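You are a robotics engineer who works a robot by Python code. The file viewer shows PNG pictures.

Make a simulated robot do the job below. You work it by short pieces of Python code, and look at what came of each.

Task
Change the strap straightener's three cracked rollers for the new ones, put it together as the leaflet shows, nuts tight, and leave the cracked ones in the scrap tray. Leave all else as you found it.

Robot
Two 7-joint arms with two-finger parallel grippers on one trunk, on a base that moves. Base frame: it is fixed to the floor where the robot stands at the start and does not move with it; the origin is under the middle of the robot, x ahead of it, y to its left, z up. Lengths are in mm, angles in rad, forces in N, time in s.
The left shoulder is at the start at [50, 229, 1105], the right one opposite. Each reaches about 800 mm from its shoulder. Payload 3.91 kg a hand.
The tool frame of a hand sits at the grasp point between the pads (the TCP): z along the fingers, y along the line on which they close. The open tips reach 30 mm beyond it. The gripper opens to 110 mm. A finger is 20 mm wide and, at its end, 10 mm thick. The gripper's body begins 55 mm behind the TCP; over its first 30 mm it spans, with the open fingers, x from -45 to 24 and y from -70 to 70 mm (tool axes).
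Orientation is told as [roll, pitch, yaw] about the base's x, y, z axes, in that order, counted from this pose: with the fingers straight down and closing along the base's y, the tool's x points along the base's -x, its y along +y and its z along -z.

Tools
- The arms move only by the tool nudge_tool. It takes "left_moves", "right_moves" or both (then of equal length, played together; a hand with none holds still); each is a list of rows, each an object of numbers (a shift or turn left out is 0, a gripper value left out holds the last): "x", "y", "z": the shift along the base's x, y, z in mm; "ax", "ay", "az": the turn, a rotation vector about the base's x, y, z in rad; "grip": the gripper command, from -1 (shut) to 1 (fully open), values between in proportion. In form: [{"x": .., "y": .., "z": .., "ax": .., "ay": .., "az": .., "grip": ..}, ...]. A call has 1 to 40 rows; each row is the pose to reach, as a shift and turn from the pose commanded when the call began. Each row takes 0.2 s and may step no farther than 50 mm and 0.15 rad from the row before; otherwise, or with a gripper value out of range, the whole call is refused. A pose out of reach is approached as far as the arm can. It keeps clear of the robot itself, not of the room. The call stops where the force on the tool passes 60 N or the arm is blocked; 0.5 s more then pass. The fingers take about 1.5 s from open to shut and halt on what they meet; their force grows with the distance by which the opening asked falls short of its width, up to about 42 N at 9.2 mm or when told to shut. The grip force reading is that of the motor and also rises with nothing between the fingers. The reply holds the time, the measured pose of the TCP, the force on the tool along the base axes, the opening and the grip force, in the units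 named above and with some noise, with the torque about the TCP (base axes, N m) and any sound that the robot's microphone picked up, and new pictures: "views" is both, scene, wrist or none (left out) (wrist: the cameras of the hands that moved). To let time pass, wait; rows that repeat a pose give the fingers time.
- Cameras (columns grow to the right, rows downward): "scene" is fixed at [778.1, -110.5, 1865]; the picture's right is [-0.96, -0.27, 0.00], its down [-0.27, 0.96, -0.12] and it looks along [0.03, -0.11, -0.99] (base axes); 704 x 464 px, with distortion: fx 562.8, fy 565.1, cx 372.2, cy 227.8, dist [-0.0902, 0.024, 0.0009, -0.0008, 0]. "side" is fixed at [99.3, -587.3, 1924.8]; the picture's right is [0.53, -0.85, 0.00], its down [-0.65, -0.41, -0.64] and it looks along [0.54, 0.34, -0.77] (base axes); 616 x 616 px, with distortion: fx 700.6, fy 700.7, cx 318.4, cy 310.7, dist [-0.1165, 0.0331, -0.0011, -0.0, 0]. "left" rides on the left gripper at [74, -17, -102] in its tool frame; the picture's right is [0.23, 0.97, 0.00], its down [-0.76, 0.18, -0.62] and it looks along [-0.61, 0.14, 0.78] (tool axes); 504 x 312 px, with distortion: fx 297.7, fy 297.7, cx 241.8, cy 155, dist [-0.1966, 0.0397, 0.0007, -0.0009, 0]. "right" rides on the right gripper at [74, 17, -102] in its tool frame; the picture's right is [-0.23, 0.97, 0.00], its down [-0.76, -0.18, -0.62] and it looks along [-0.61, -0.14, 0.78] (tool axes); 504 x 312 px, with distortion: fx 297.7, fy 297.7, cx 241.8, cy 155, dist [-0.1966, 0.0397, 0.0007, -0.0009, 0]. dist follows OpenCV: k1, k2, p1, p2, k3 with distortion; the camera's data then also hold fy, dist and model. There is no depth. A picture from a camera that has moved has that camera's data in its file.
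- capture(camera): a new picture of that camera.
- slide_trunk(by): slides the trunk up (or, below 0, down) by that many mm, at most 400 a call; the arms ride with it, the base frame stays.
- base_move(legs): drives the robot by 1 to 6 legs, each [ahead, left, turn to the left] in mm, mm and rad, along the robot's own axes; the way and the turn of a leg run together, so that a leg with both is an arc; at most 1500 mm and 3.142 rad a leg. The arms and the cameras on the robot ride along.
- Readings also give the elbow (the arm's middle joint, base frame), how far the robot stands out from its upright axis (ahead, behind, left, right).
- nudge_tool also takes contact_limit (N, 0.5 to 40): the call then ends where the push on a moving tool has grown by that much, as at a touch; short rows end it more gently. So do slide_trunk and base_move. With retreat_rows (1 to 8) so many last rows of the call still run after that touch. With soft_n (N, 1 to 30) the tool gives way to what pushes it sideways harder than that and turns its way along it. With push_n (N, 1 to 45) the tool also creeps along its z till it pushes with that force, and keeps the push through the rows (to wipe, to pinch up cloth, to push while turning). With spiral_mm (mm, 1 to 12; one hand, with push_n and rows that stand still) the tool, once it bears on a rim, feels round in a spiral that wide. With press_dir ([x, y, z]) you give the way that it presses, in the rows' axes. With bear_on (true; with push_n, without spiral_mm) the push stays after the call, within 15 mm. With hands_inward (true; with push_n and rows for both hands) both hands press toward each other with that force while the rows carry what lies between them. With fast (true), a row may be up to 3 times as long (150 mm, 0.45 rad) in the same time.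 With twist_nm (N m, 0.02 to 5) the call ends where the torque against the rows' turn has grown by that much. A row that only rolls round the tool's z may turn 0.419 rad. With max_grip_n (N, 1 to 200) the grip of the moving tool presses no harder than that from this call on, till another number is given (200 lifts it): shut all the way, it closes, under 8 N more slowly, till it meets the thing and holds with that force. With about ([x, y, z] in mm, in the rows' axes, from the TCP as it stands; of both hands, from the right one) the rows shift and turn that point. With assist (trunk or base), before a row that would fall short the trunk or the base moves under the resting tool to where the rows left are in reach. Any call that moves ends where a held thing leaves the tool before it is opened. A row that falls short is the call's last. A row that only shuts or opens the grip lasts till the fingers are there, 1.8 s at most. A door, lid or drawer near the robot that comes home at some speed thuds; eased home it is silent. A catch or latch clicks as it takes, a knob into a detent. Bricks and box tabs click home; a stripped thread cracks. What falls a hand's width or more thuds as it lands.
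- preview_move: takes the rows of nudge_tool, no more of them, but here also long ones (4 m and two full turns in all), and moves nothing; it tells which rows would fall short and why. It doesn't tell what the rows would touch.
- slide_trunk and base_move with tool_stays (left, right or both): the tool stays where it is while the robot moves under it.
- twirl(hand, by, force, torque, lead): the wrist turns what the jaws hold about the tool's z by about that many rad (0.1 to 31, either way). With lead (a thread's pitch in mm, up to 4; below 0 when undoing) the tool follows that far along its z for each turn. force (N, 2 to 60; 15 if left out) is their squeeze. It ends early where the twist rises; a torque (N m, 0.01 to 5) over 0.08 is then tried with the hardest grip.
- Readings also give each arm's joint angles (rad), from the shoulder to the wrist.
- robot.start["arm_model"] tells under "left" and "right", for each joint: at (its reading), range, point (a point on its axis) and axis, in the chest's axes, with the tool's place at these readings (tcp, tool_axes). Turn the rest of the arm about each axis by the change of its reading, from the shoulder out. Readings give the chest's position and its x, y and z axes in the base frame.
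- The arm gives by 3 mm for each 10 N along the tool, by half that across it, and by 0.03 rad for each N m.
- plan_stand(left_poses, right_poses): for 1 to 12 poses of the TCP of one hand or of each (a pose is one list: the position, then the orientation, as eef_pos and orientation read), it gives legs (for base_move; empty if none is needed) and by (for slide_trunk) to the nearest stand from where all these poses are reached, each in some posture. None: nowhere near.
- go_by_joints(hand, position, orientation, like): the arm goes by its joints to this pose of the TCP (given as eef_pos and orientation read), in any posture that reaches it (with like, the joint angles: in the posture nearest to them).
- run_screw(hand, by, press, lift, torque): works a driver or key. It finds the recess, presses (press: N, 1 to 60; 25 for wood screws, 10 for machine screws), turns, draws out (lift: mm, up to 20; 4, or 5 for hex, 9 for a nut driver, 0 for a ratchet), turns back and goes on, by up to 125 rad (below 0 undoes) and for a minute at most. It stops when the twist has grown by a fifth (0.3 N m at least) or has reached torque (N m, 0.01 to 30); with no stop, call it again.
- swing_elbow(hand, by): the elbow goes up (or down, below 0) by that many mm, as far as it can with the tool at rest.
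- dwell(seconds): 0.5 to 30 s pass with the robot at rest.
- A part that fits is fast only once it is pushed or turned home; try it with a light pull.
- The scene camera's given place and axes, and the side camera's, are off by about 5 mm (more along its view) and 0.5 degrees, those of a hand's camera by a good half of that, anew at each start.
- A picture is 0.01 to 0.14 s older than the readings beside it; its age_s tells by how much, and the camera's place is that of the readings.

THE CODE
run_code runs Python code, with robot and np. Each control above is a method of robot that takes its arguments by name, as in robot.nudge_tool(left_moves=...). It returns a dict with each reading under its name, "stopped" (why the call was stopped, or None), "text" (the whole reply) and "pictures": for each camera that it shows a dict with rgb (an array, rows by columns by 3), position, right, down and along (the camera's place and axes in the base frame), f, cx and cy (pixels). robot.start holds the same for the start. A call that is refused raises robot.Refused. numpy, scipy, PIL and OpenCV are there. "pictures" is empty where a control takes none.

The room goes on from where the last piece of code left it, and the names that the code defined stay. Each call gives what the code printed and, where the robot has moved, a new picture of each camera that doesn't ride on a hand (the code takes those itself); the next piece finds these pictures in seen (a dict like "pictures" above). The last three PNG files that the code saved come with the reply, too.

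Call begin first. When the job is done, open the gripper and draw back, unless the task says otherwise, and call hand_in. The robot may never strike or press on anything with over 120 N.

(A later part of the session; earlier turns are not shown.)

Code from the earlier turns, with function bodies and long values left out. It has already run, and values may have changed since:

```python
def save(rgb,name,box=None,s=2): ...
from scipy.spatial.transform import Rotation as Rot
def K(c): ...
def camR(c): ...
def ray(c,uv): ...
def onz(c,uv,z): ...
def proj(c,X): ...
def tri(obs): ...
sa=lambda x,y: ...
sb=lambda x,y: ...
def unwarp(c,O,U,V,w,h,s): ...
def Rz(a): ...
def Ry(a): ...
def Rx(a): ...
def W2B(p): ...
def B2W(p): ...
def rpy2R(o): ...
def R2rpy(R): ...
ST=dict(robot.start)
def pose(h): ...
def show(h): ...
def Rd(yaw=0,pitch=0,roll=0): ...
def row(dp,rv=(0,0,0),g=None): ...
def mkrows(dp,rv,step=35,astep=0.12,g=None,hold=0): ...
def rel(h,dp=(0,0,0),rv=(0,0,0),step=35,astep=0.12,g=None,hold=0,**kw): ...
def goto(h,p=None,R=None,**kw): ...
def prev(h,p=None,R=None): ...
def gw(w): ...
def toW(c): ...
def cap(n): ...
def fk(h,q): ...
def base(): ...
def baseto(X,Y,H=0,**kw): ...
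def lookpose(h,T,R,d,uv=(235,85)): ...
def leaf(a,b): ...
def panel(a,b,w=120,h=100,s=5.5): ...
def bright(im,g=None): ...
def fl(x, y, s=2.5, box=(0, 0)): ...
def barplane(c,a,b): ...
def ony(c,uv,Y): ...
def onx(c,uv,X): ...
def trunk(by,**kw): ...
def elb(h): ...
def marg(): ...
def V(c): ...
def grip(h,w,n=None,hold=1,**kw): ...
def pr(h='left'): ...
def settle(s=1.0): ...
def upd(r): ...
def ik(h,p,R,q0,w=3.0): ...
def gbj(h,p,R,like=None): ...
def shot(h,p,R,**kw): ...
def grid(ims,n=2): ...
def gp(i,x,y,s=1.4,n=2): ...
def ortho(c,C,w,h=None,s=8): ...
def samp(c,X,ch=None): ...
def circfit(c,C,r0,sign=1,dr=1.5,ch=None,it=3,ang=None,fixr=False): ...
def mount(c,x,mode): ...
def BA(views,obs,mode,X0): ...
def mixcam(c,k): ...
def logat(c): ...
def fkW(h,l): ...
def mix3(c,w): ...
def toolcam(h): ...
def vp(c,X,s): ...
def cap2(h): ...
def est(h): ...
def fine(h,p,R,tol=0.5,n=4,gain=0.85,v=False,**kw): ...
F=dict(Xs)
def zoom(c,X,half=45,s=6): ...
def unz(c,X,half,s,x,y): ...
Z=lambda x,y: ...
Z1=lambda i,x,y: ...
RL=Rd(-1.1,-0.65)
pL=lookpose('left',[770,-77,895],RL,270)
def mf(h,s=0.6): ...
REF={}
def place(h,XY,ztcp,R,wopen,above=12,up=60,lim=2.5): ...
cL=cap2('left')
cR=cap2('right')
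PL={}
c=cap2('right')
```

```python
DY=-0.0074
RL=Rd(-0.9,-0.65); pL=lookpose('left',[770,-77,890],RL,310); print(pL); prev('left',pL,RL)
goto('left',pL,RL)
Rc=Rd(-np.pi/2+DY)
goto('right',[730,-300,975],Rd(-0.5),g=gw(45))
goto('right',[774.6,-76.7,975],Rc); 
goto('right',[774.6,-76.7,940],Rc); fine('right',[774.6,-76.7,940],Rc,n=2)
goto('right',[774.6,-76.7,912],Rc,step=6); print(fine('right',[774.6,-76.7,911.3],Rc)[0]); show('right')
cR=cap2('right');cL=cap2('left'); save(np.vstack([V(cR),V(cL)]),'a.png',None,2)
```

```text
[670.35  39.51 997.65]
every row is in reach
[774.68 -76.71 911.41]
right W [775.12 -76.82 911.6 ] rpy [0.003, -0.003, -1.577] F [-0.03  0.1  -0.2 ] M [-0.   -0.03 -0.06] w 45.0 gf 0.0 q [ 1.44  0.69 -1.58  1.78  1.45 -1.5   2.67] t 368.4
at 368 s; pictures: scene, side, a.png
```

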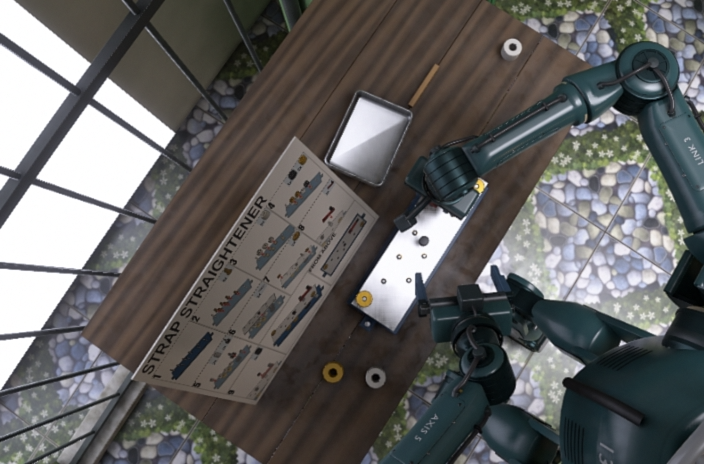

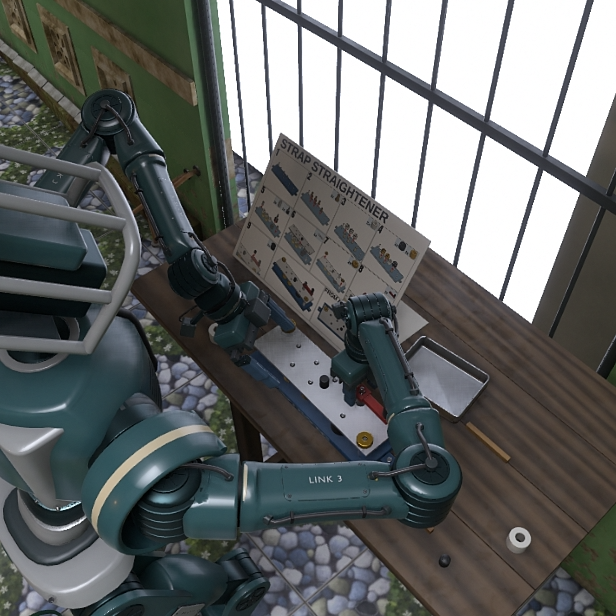

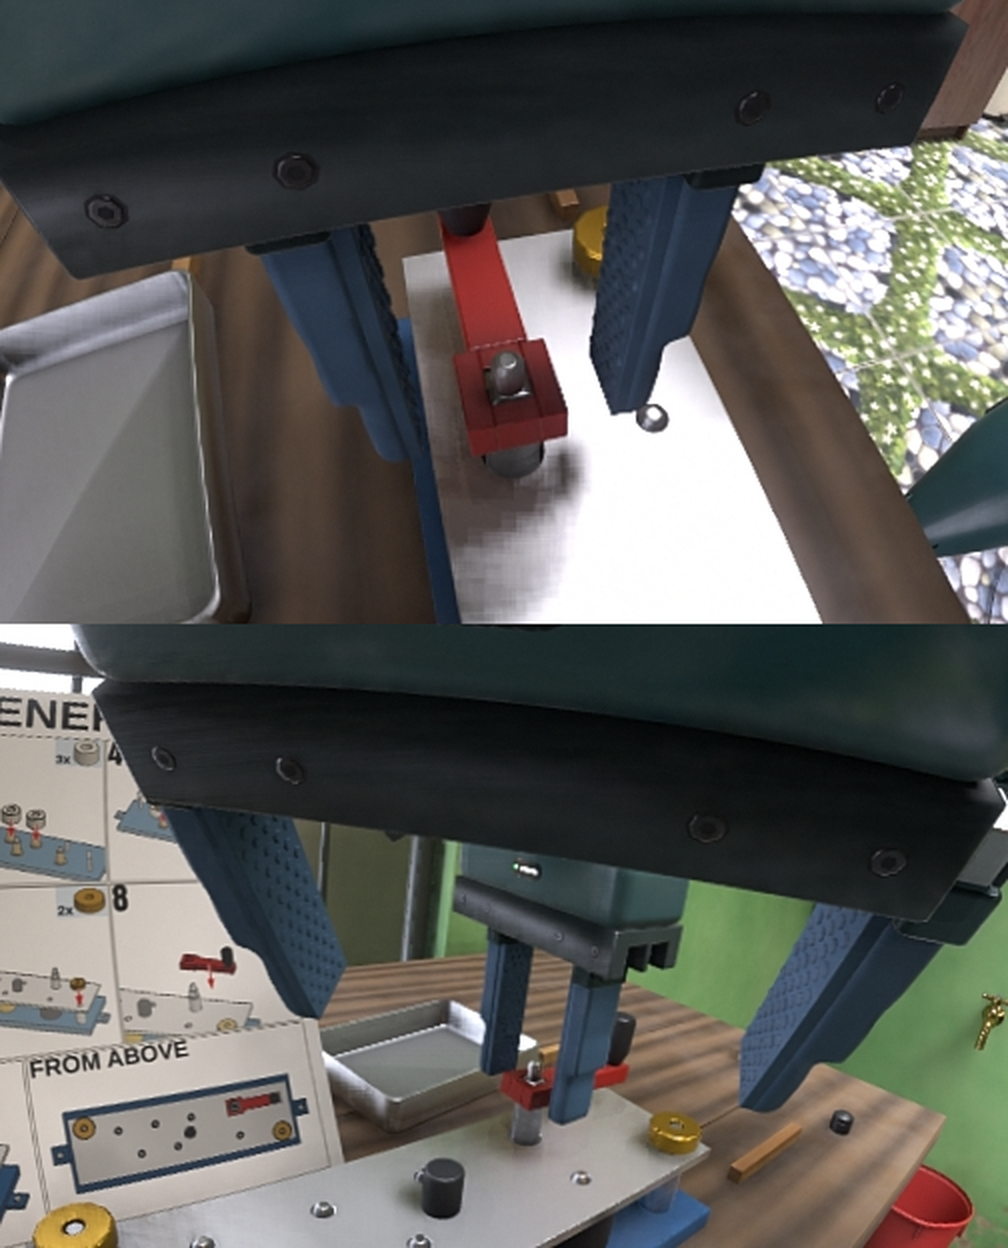

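```python
REF['crank_open']=cR
grip('right',0,35); print(mf('right')); show('right'); REF['crank']=cap2('right'); print(REF['crank']['tcp3'])
for i in range(6):
    rel('right',(0,0,2 if i<3 else 4),step=2,contact_limit=8); f=mf('right'); print(f,pose('right')[0],ST['right_gripper_width'])
    if f[2]<-7: break
cR=cap2('right');cL=cap2('left'); save(np.vstack([V(cR),V(cL)]),'a.png',None,2)
```

```text
[ 0.03 -0.07  0.3 ]
right W [775.24 -76.89 911.6 ] rpy [0.003, -0.003, -1.577] F [-0.3  -0.72 -0.5 ] M [ 0.    0.02 -0.01] w 22.8 gf 32.5 q [ 1.44  0.69 -1.58  1.78  1.45 -1.5   2.67] t 370.4
[774.72 -76.74 911.41]
[-0.15 -0.24 -0.22] [775.7  -76.33 914.1 ] 22.8
[-0.12  0.11 -0.16] [776.32 -76.98 916.6 ] 22.8
[-0.19 -0.12 -0.22] [774.68 -76.75 918.1 ] 22.8
[-0.13  0.11 -0.02] [775.71 -77.06 920.7 ] 22.8
[ 0.16 -0.08 -0.54] [775.34 -76.86 925.9 ] 22.8
[-0.19 -0.24  0.02] [776.   -76.97 929.2 ] 22.8
at 378 s; pictures: scene, side, a.png
```

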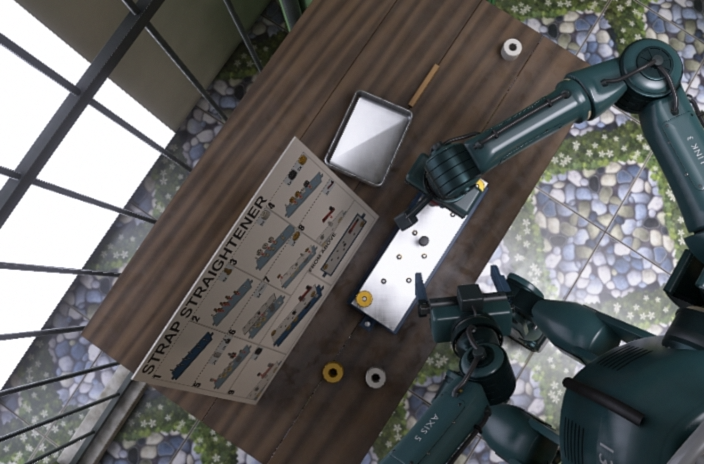

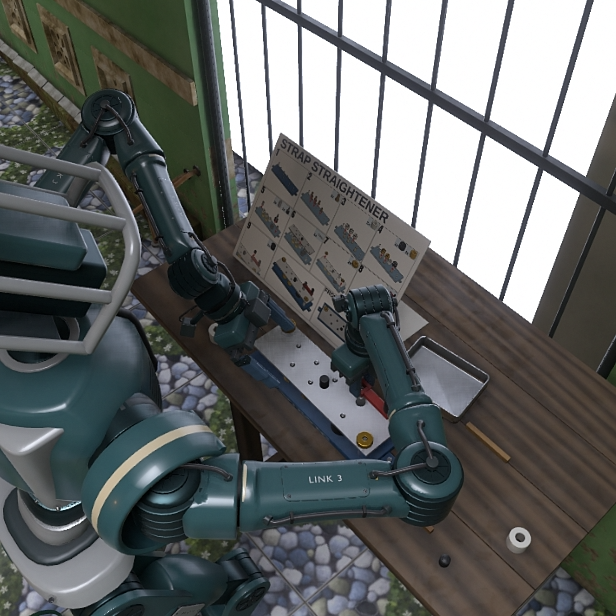

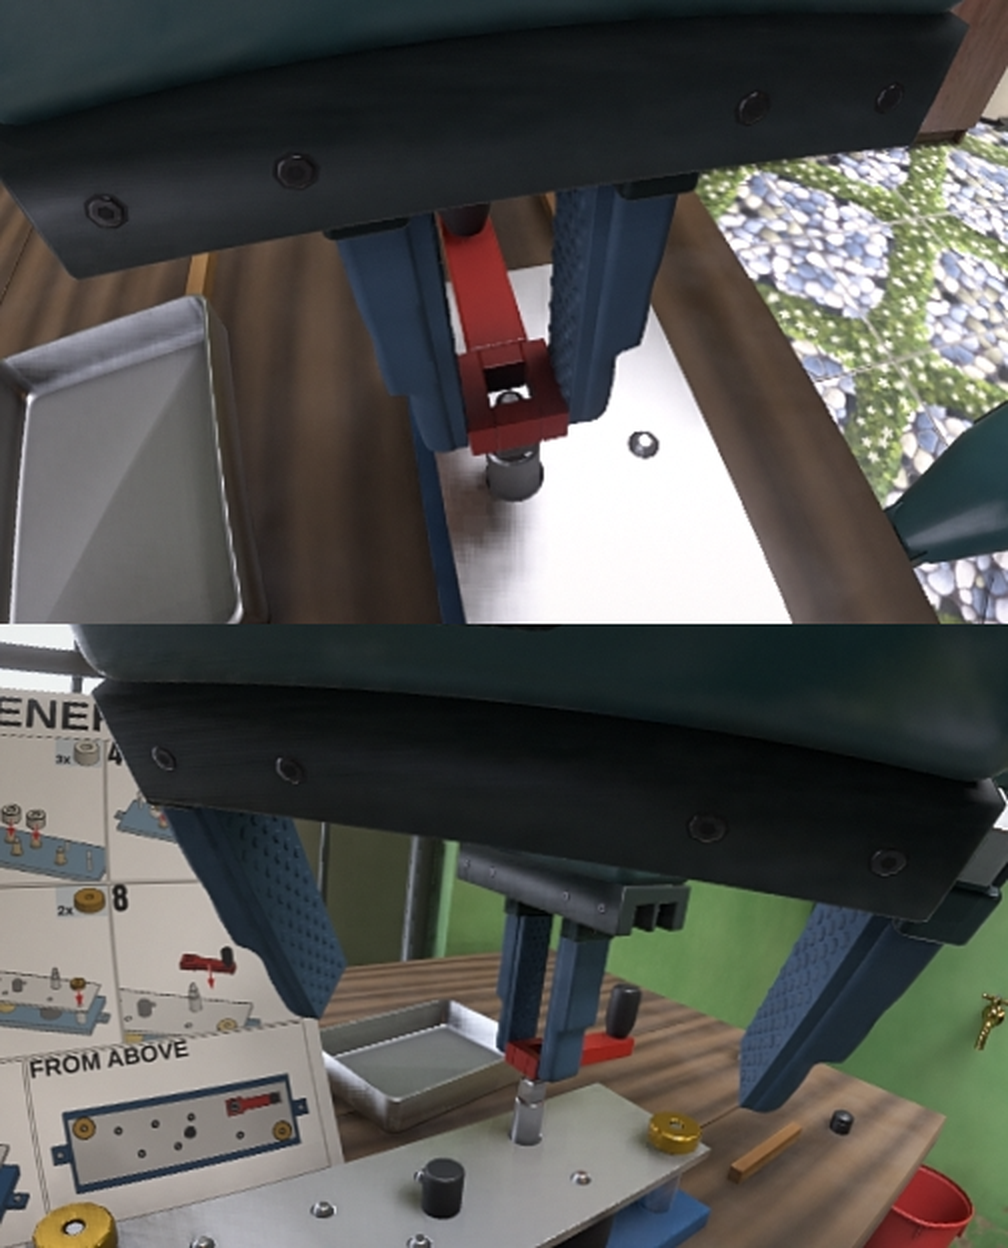

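```python
rel('right',(0,0,25),step=8)
goto('right',[830,-300,950],Rc)
PL['crank']=place('right',(870,-372),831.5,Rc,42)
settle(0.6); c=cap2('right')
goto('right',[760,-260,950],Rd(0),g=gw(52))
goto('right',[722.5,-141.3,945],Rd(0)); settle(); cA=cap2('right')
goto('right',[722.5,-141.3,912],Rd(0),step=8); settle(); cB=cap2('right')
save(grid([V(c),V(cA),V(cB)]),'a.png',None,1.4)
save(np.hstack([ortho(cA,[722.5,-141.3,870],50,50,12),ortho(cB,[722.5,-141.3,870],50,50,12)]),'b.png',None,1)
for c in(cA,cB): print(circfit(c,[722.5,-141.3,870],4.1,1,1.2,(1,0,-1)))
```

```text
STOPPED: stopped in row 8 (right hand): the force on the tool changed by as much as was asked; the commanded pose now l
set down at [ 869.82 -372.02  838.7 ] [0.27 0.22 0.56]
(array([ 722.42, -142.09,  870.  ]), np.float64(4.054133249250661), np.float64(0.108712918749539))
(array([ 723.  , -140.55,  870.  ]), np.float64(4.063724052331908), np.float64(0.05729223080835545))
at 398 s; pictures: scene, side, a.png, b.png
```

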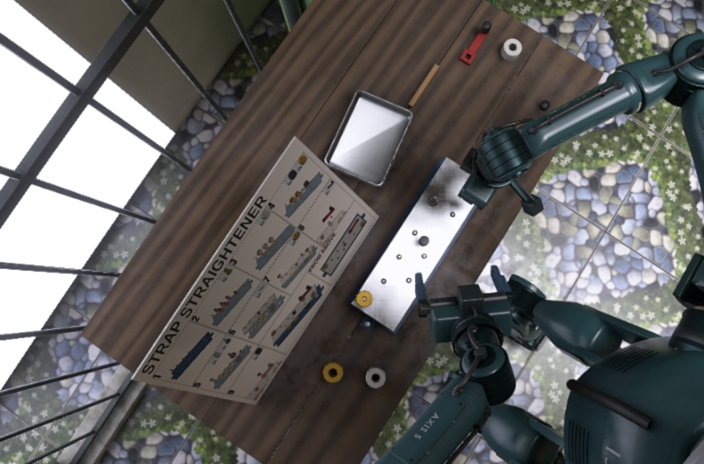

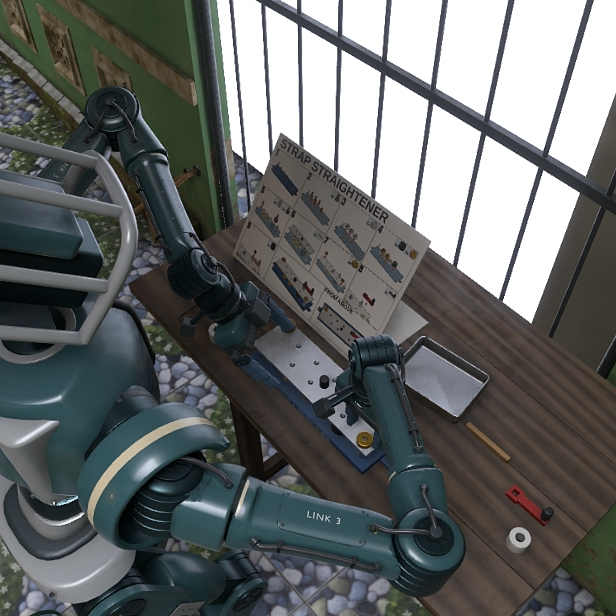

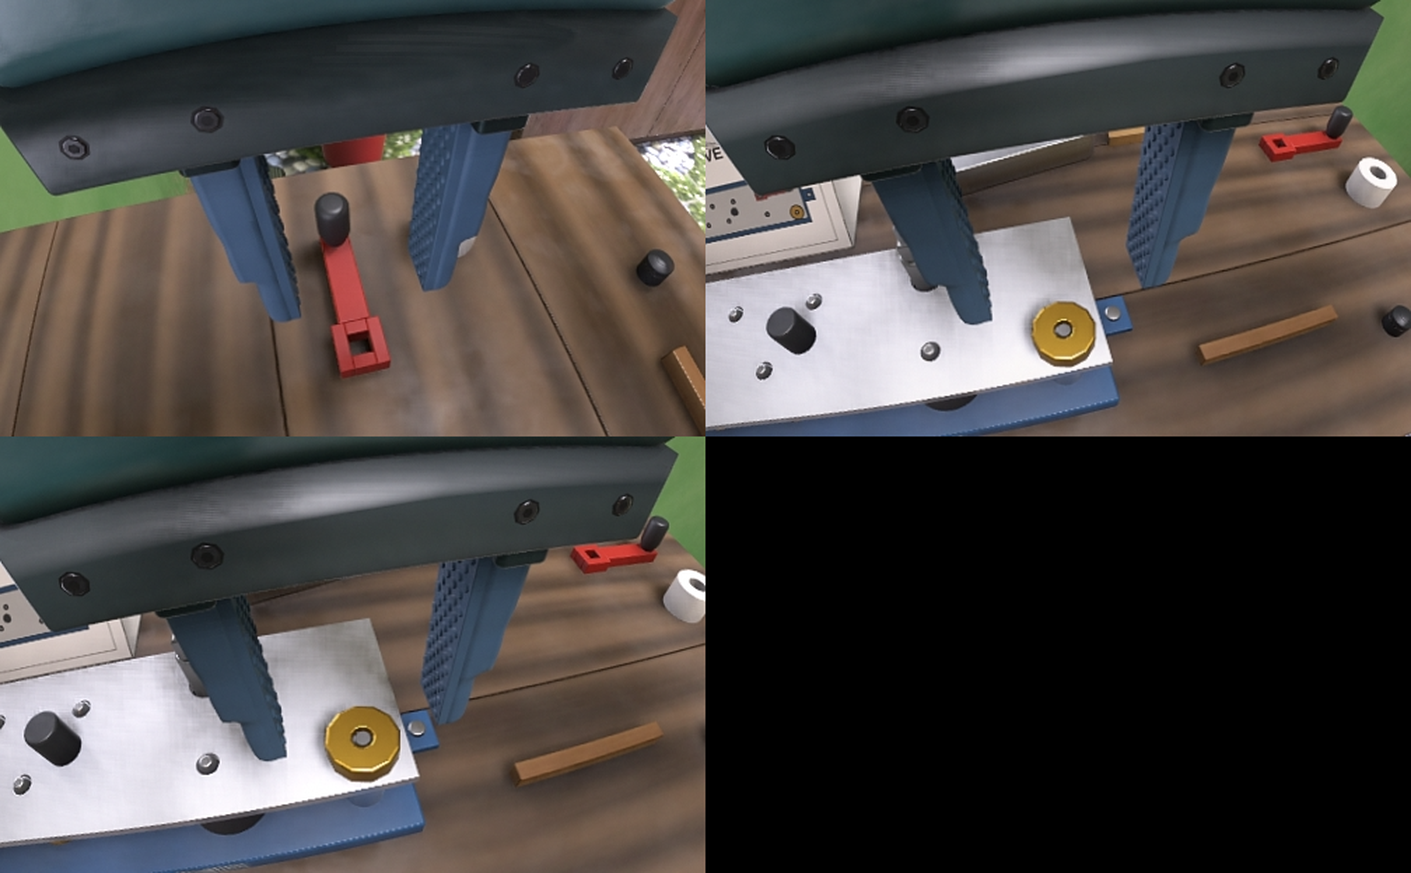

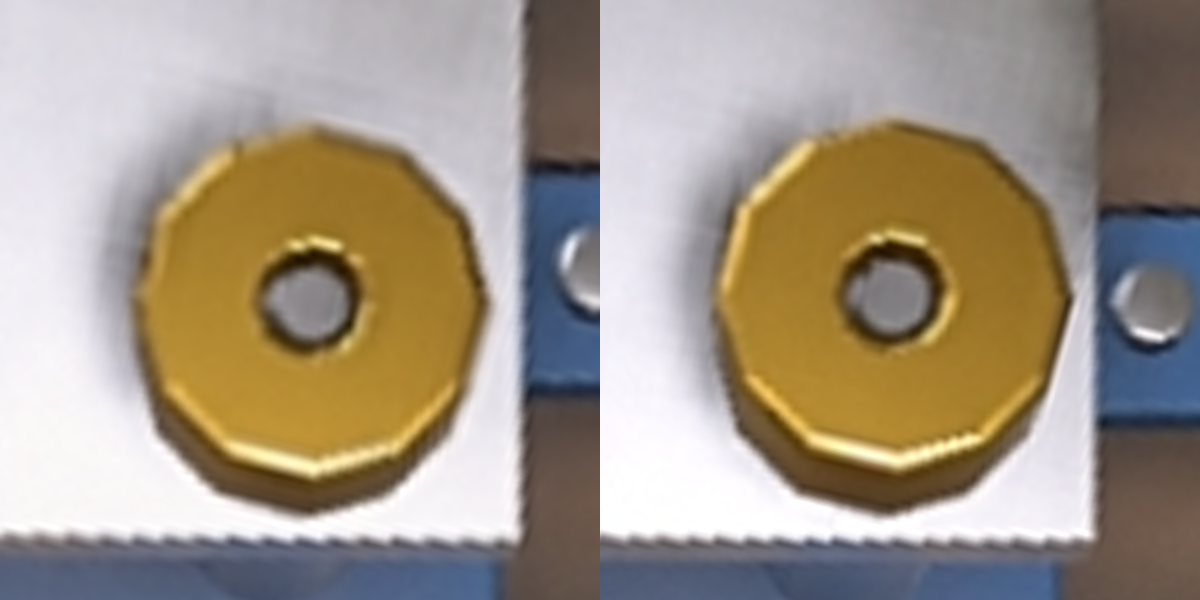

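```python
def servo(h,feat,z,R,tol=0.35,n=5,off=(0,0),v=True,**kw):
    # feat(c) -> target XY as seen in this very picture
    for i in range(n+1):
        settle(0.9 if i==0 else 0.6); c=cap2(h); T=feat(c); pe=c['tcp3']+c['R3']@np.array([0,0,20.])+[0,0,20]
        dp=np.array([T[0]+off[0]-pe[0],T[1]+off[1]-pe[1],z-pe[2]]); rv=Rot.from_matrix(R@c['R3'].T).as_rotvec()
        if v: print('  err',dp,rv*1000)
        if (np.linalg.norm(dp[:2])<tol and abs(dp[2])<1.0 and np.linalg.norm(rv)<0.009) or i==n: break
        rel(h,dp*0.8,rv*0.6,**kw)
    return c
def nutfeat(X0): return lambda c:circfit(c,X0,4.1,1,1.5,(1,0,-1))[0]
Rn=Rd(-0.27)
goto('right',[722.5,-141.3,889],Rn,step=6)
c=servo('right',nutfeat([722.5,-141.3,870]),888.5,Rn); print(c['tcp3'])
grip('right',0,40); print(mf('right')); show('right'); REF['nutR']=cap2('right')
for i in range(4):
    r=rel('right',(0,0,0),(0,0,0.1 if i<2 else 0.25),astep=0.05,twist_nm=1.0); f=mf('right'); print(f,B2W(ST['right_moment']),R2rpy(pose('right')[1]),ST['right_gripper_width'])
    if r.get('stopped'): break
c=cap2('right'); save(np.hstack([ortho(REF['nutR'],[722.5,-141.3,870],50,50,12),ortho(c,[722.5,-141.3,870],50,50,12)]),'b.png',None,1)
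```

```text
err [ 0.08 -0.49 -0.78] [-1.28  2.2  -2.17]
  err [ 0.13 -0.58  0.19] [-1.43  2.29 -1.67]
  err [-0.42  0.3   0.21] [-1.4   2.26 -1.04]
  err [-0.36  0.31  0.21] [-1.38  2.27 -1.03]
  err [ 0.48 -0.02 -0.17] [-1.08  2.34 -1.84]
  err [0.49 0.02 0.19] [ 1.31 -2.38  1.95]
[ 722.33 -140.07  888.31]
[-0.03 -0.52 -0.16]
right W [ 722.32 -139.73  887.9 ] rpy [-0.002, 0.002, -0.271] F [-0.83 -1.4   0.2 ] M [ 0.    0.   -0.01] w 28.3 gf 41.8 q [ 1.21  0.95 -1.46  1.99  1.31 -1.49  1.32] t 407.0
[-0.05 -0.14  0.3 ] [-0.02 -0.01 -0.04] [-0.    0.   -0.18] 28.3
[-0.18  0.1  -0.1 ] [ 0.02 -0.02 -0.04] [-0.    0.   -0.08] 28.3
[-2.84 -1.68  0.3 ] [-0.   -0.02 -0.05] [-0.    0.    0.18] 28.3
[-0.61 -1.08 -0.19] [-0.02  0.01 -0.04] [-0.    0.    0.42] 28.3
at 414 s; pictures: scene, side, b.png
```

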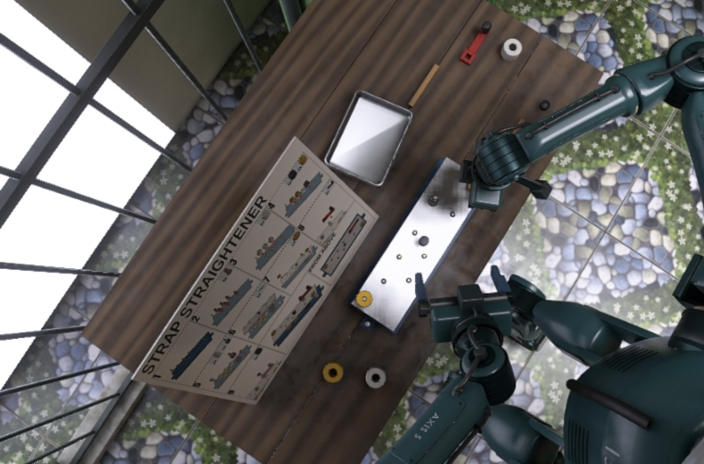

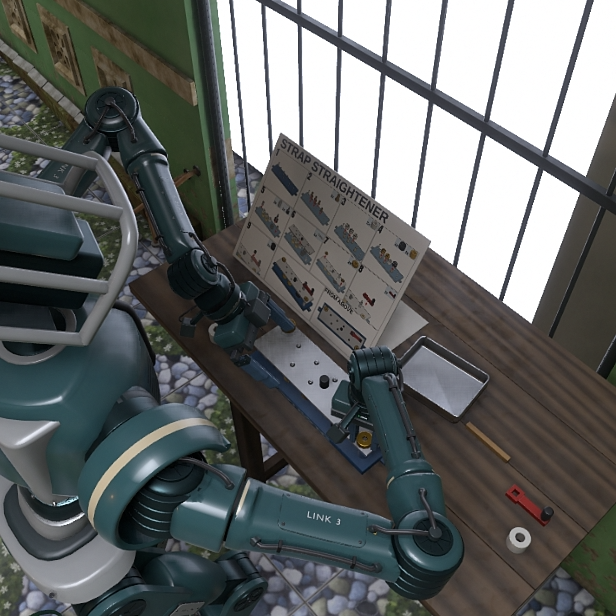

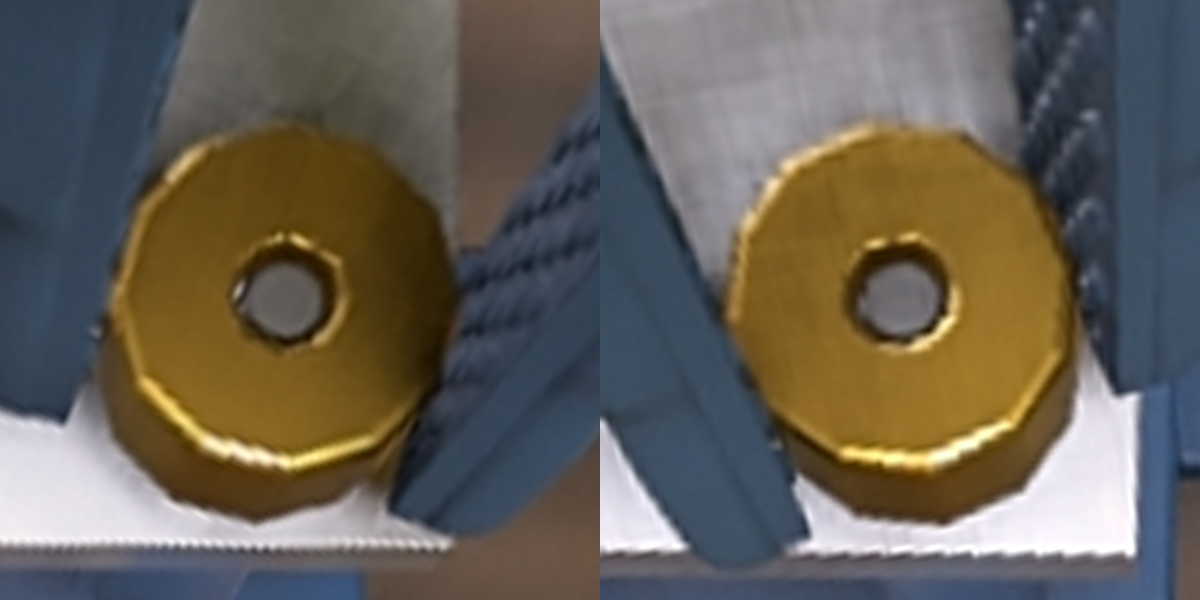

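```python
cL0=cap2('left')
r=upd(robot.twirl(hand='right',by=-6.28,force=20,lead=-1.5)); show('right')
settle(); cL1=cap2('left'); c=cap2('right')
save(np.hstack([zoom(cL0,[722.5,-141.3,865],30,10),zoom(cL1,[722.5,-141.3,865],30,10)]),'a.png',None,1)
save(V(c),'b.png',None,2)
```

```text
>> fingers rolled: -6.283
  >> strokes: 3
right W [ 723.17 -142.19  889.5 ] rpy [0.003, 0.0, -2.718] F [ 0.87  0.58 -0.2 ] M [ 0.01  0.03 -0.02] w 44.2 gf 0.2 q [ 1.22  0.95 -1.46  2.    1.31 -1.5  -2.52] t 435.7
at 437 s; pictures: scene, side, a.png, b.png
```

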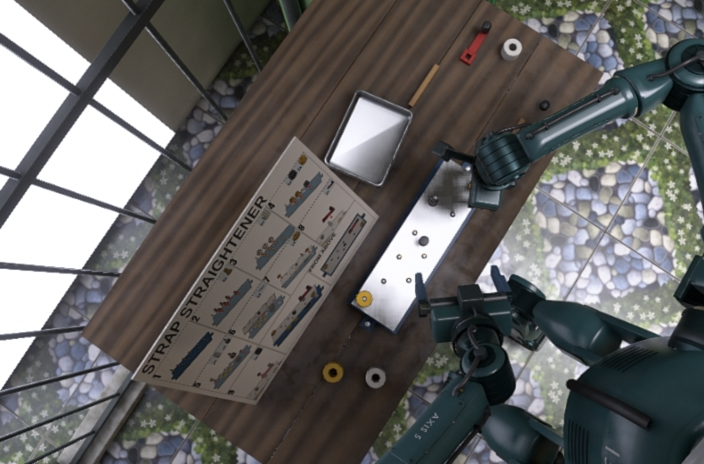

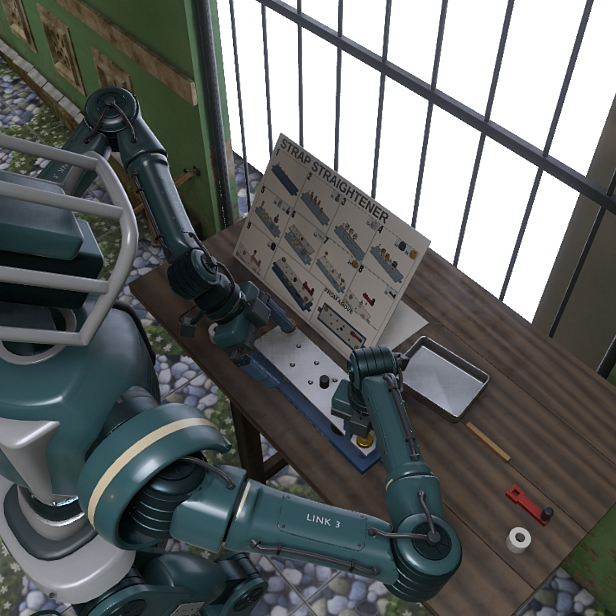

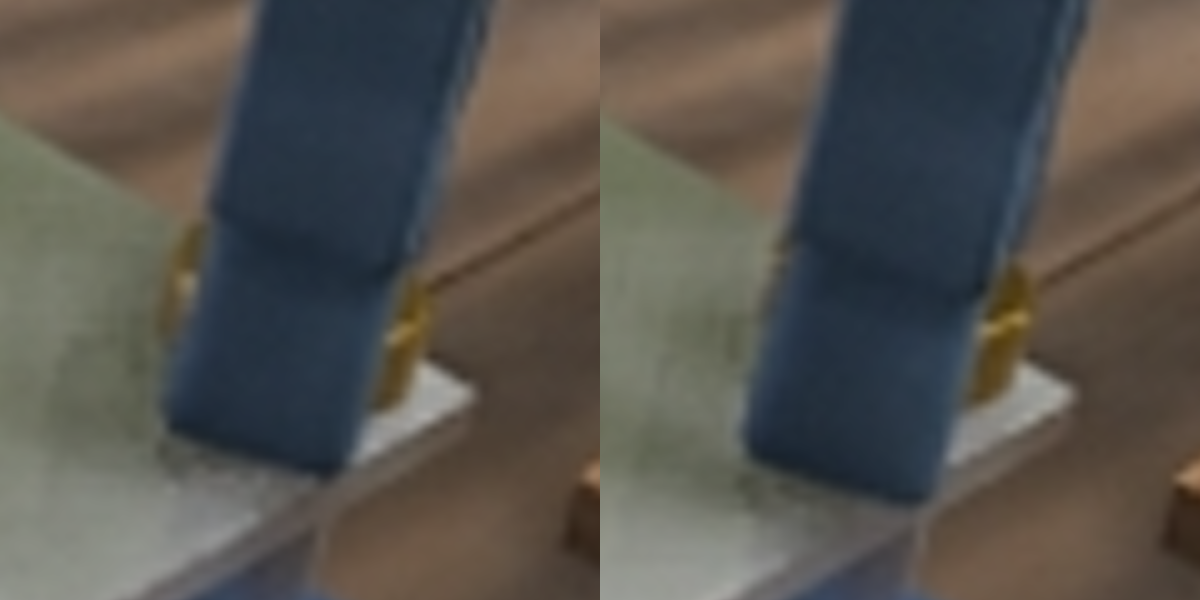

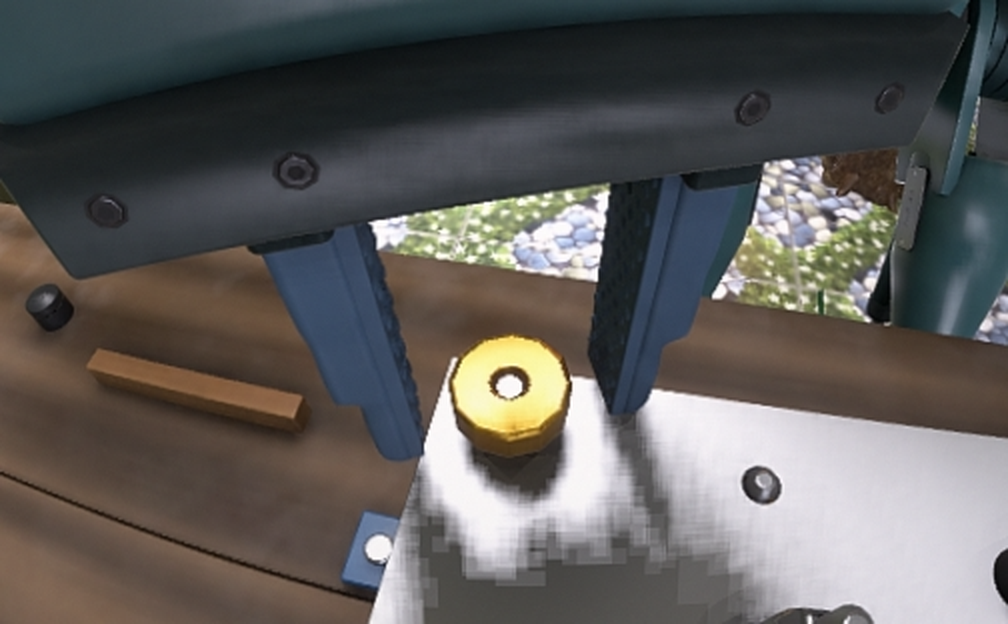

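```python
r=upd(robot.twirl(hand='right',by=-18.85,force=20,lead=-1.25)); show('right')
settle(); cL1=cap2('left'); c=cap2('right'); print(c['tcp3'])
save(np.hstack([zoom(cL0,[722.5,-141.3,865],30,10),zoom(cL1,[722.5,-141.3,865],30,10)]),'a.png',None,1)
save(V(c),'b.png',None,2)
```

```text
>> fingers rolled: -15.882
  >> strokes: 6
right W [ 724.9 -142.7  892.6] rpy [-0.012, 0.006, -2.55] F [-1.14 -0.04  0.2 ] M [0.02 0.02 0.02] w 44.2 gf 0.1 q [ 0.99  0.92 -1.17  2.    1.24 -1.63 -2.74] t 505.5
[ 723.29 -142.54  893.45]
at 507 s; pictures: scene, side, a.png, b.png
```

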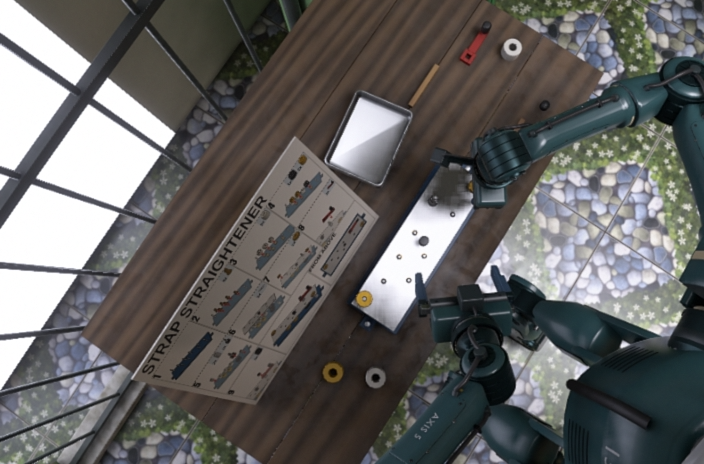

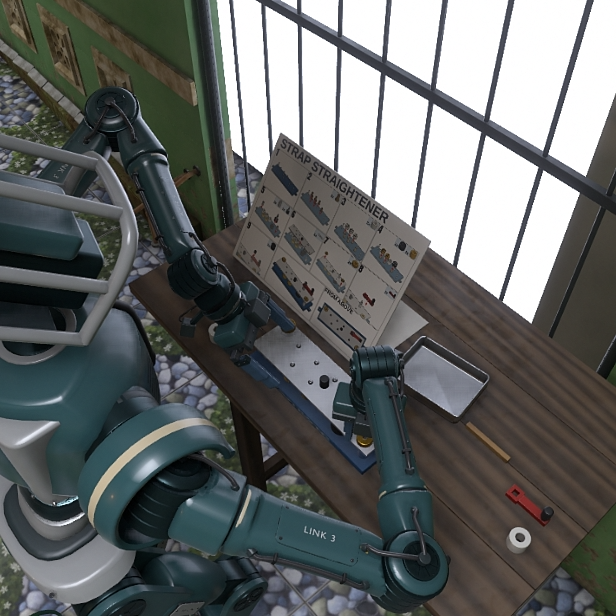

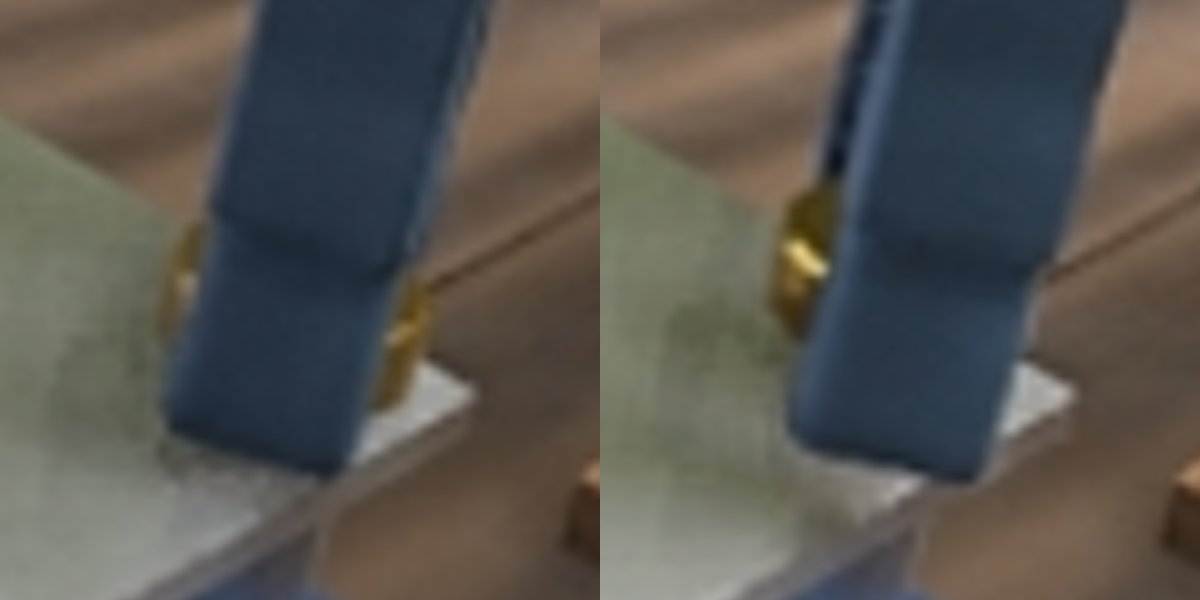

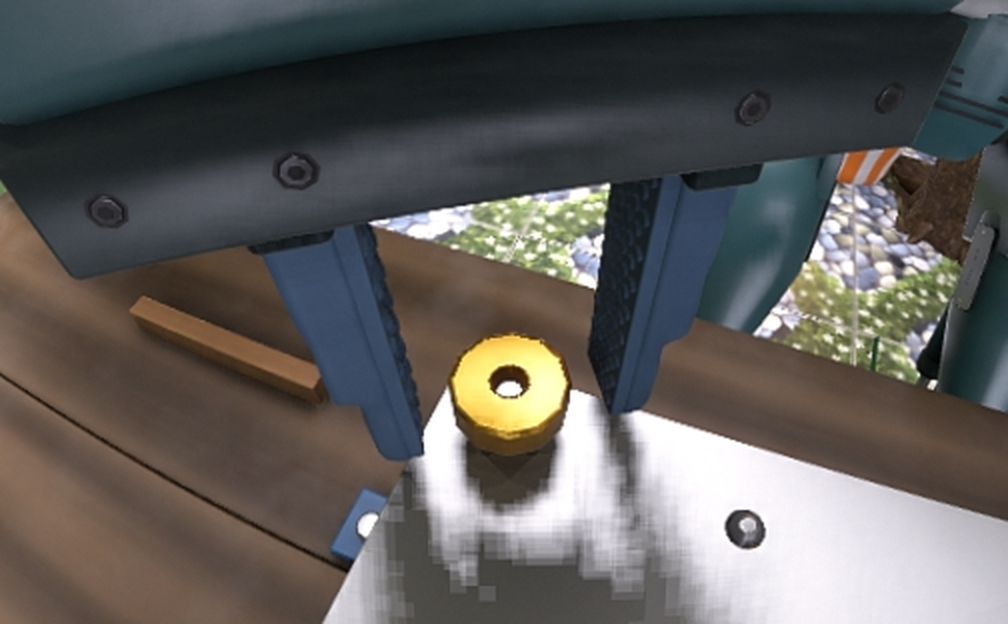

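```python
print(r['text'][-300:]); print([k for k in r.keys() if k not in robot.start])
tot=22.85
r=upd(robot.twirl(hand='right',by=-15,force=20,lead=-1.25)); show('right'); print({k:r[k] for k in r.keys() if k not in robot.start})
settle(); cL1=cap2('left'); c=cap2('right'); print(c['tcp3'])
save(np.hstack([zoom(cL0,[722.5,-141.3,865],30,10),zoom(cL1,[722.5,-141.3,865],30,10)]),'a.png',None,1)
save(V(c),'b.png',None,2)
```

```text
8]
trunk travel left (down, up): [-394.0, 109.0]
robot x, y, heading: [331.4, -19.8, -0.298]
stands out: [499.0, 295.0, 389.0, 533.0]
chest position: [328.9, -19.2, 1173.9]
chest axes: [[0.9571, -0.2896, 0.0], [0.2896, 0.9571, 0.0], [0.0, 0.0, 1.0]]
stops so far: 1
fingers rolled: -15.882
strokes: 6
['left_mean force', 'right_mean force', 'stops so far', 'fingers rolled', 'strokes']
STOPPED: it has come off its thread and is still held
  >> fingers rolled: -9.46
  >> strokes: 7
right W [ 722.94 -141.42  900.4 ] rpy [0.004, -0.001, -0.428] F [ 0.44 -0.07  0.5 ] M [-0.03  0.02  0.01] w 28.8 gf 20.5 q [ 0.74  0.81 -0.84  2.01  1.1  -1.83  1.35] t 569.7
{'stops so far': 1, 'fingers rolled': -9.46, 'strokes': 7}
[ 723.2  -140.61  899.61]
at 571 s; pictures: scene, side, a.png, b.png
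```

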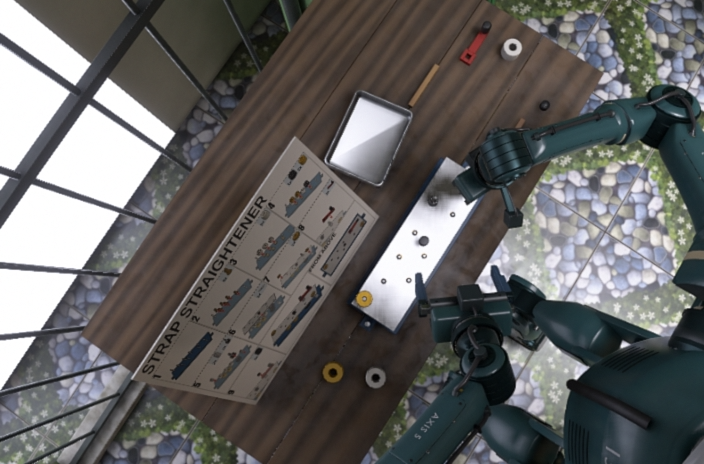

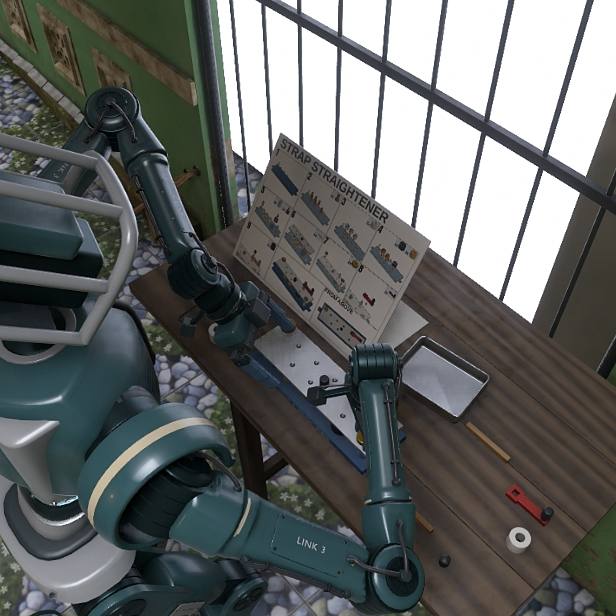

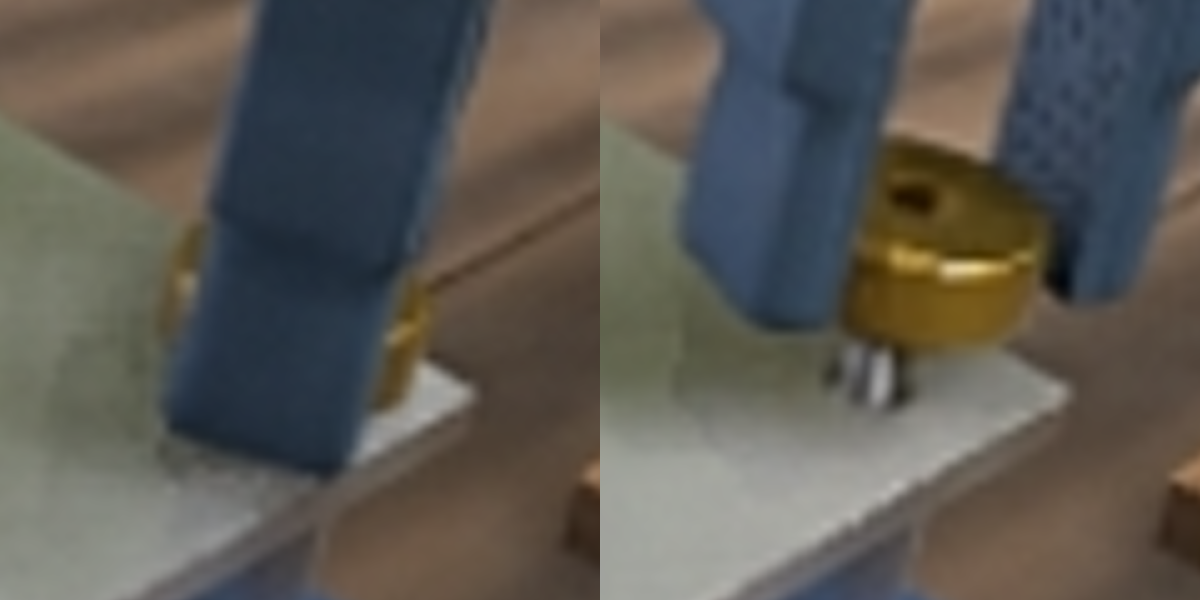

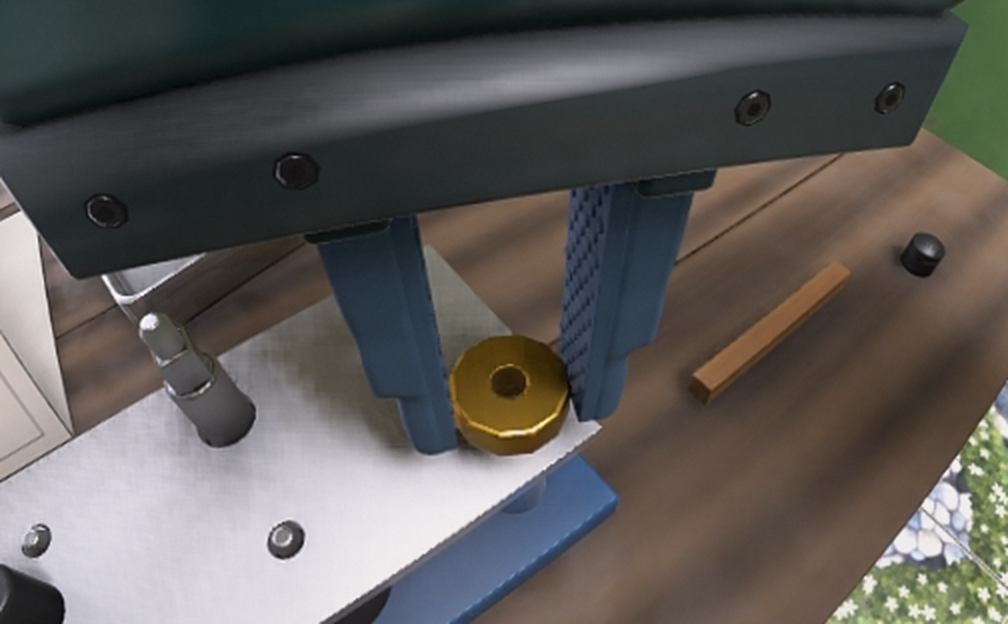

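```python
def touchdown(h,dist,lim=3.5,fok=1.5,step=1.2,v=True):
    z0=pose(h)[0][2]
    for k in range(4):
        rem=dist-(z0-pose(h)[0][2])
        if rem<=0.5: return False
        r=rel(h,(0,0,-rem),step=max(step,rem/38),contact_limit=lim)
        if not r.get('stopped'): return False
        f=mf(h); z1=pose(h)[0][2]
        for j in range(3):
            if f[2]>fok: 
                if v: print('touch',pose(h)[0],f)
                return True
            rel(h,(0,0,-0.8)); f=mf(h)
        if f[2]>fok:
            if v: print('touch',pose(h)[0],f)
            return True
        print('false touch at',z1)
    return False
def place(h,XY,ztcp,R,wopen,above=10,up=60):
    goto(h,[XY[0],XY[1],ztcp+above+25],R); settle(0.5)
    goto(h,[XY[0],XY[1],ztcp+above],R); settle(0.7)
    pe,Re=est(h); rel(h,(0,0,0),0.7*Rot.from_matrix(R@Re.T).as_rotvec())
    ok=touchdown(h,above+7); c=cap2(h); print('set down at',c['tcp3'],ok)
    if not ok: print('NO TOUCH'); return c
    rel(h,(0,0,0.6)); grip(h,wopen); rel(h,(0,0,up),step=15); return c
REF['nutR_off']=c
rel('right',(0,0,10),step=2,contact_limit=6); print(mf('right'))
rel('right',(0,0,25),step=8); print(elb('right'))
upd(robot.swing_elbow(hand='right',by=100)); print(elb('right')); show('right')
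settle(); cL1=cap2('left'); save(zoom(cL1,[722.5,-141.3,885],50,8),'a.png',None,1)
goto('right',[745,-300,930],Rd(0))
PL['nutR']=place('right',(748,-372),834,Rd(0),46)
settle(0.6); c=cap2('right'); save(V(c),'b.png',None,2)
```

```text
[ 0.01  0.03 -0.61]
[ 547.01 -378.49 1053.6 ]
[ 560.2  -396.62 1143.5 ]
right W [ 720.57 -141.2   933.8 ] rpy [0.004, -0.001, -0.428] F [ 0.41  0.02 -0.7 ] M [-0.01  0.01  0.01] w 28.4 gf 40.9 q [ 1.43  0.97 -1.56  2.04  1.45 -1.51  1.49] t 575.2
STOPPED: stopped in row 10 (right hand): the force on the tool changed by as much as was asked; the commanded pose now 
touch [ 748.72 -371.55  836.1 ] [-0.35 -0.14  2.18]
set down at [ 748.08 -370.9   835.99] True
at 588 s; pictures: scene, side, a.png, b.png
```

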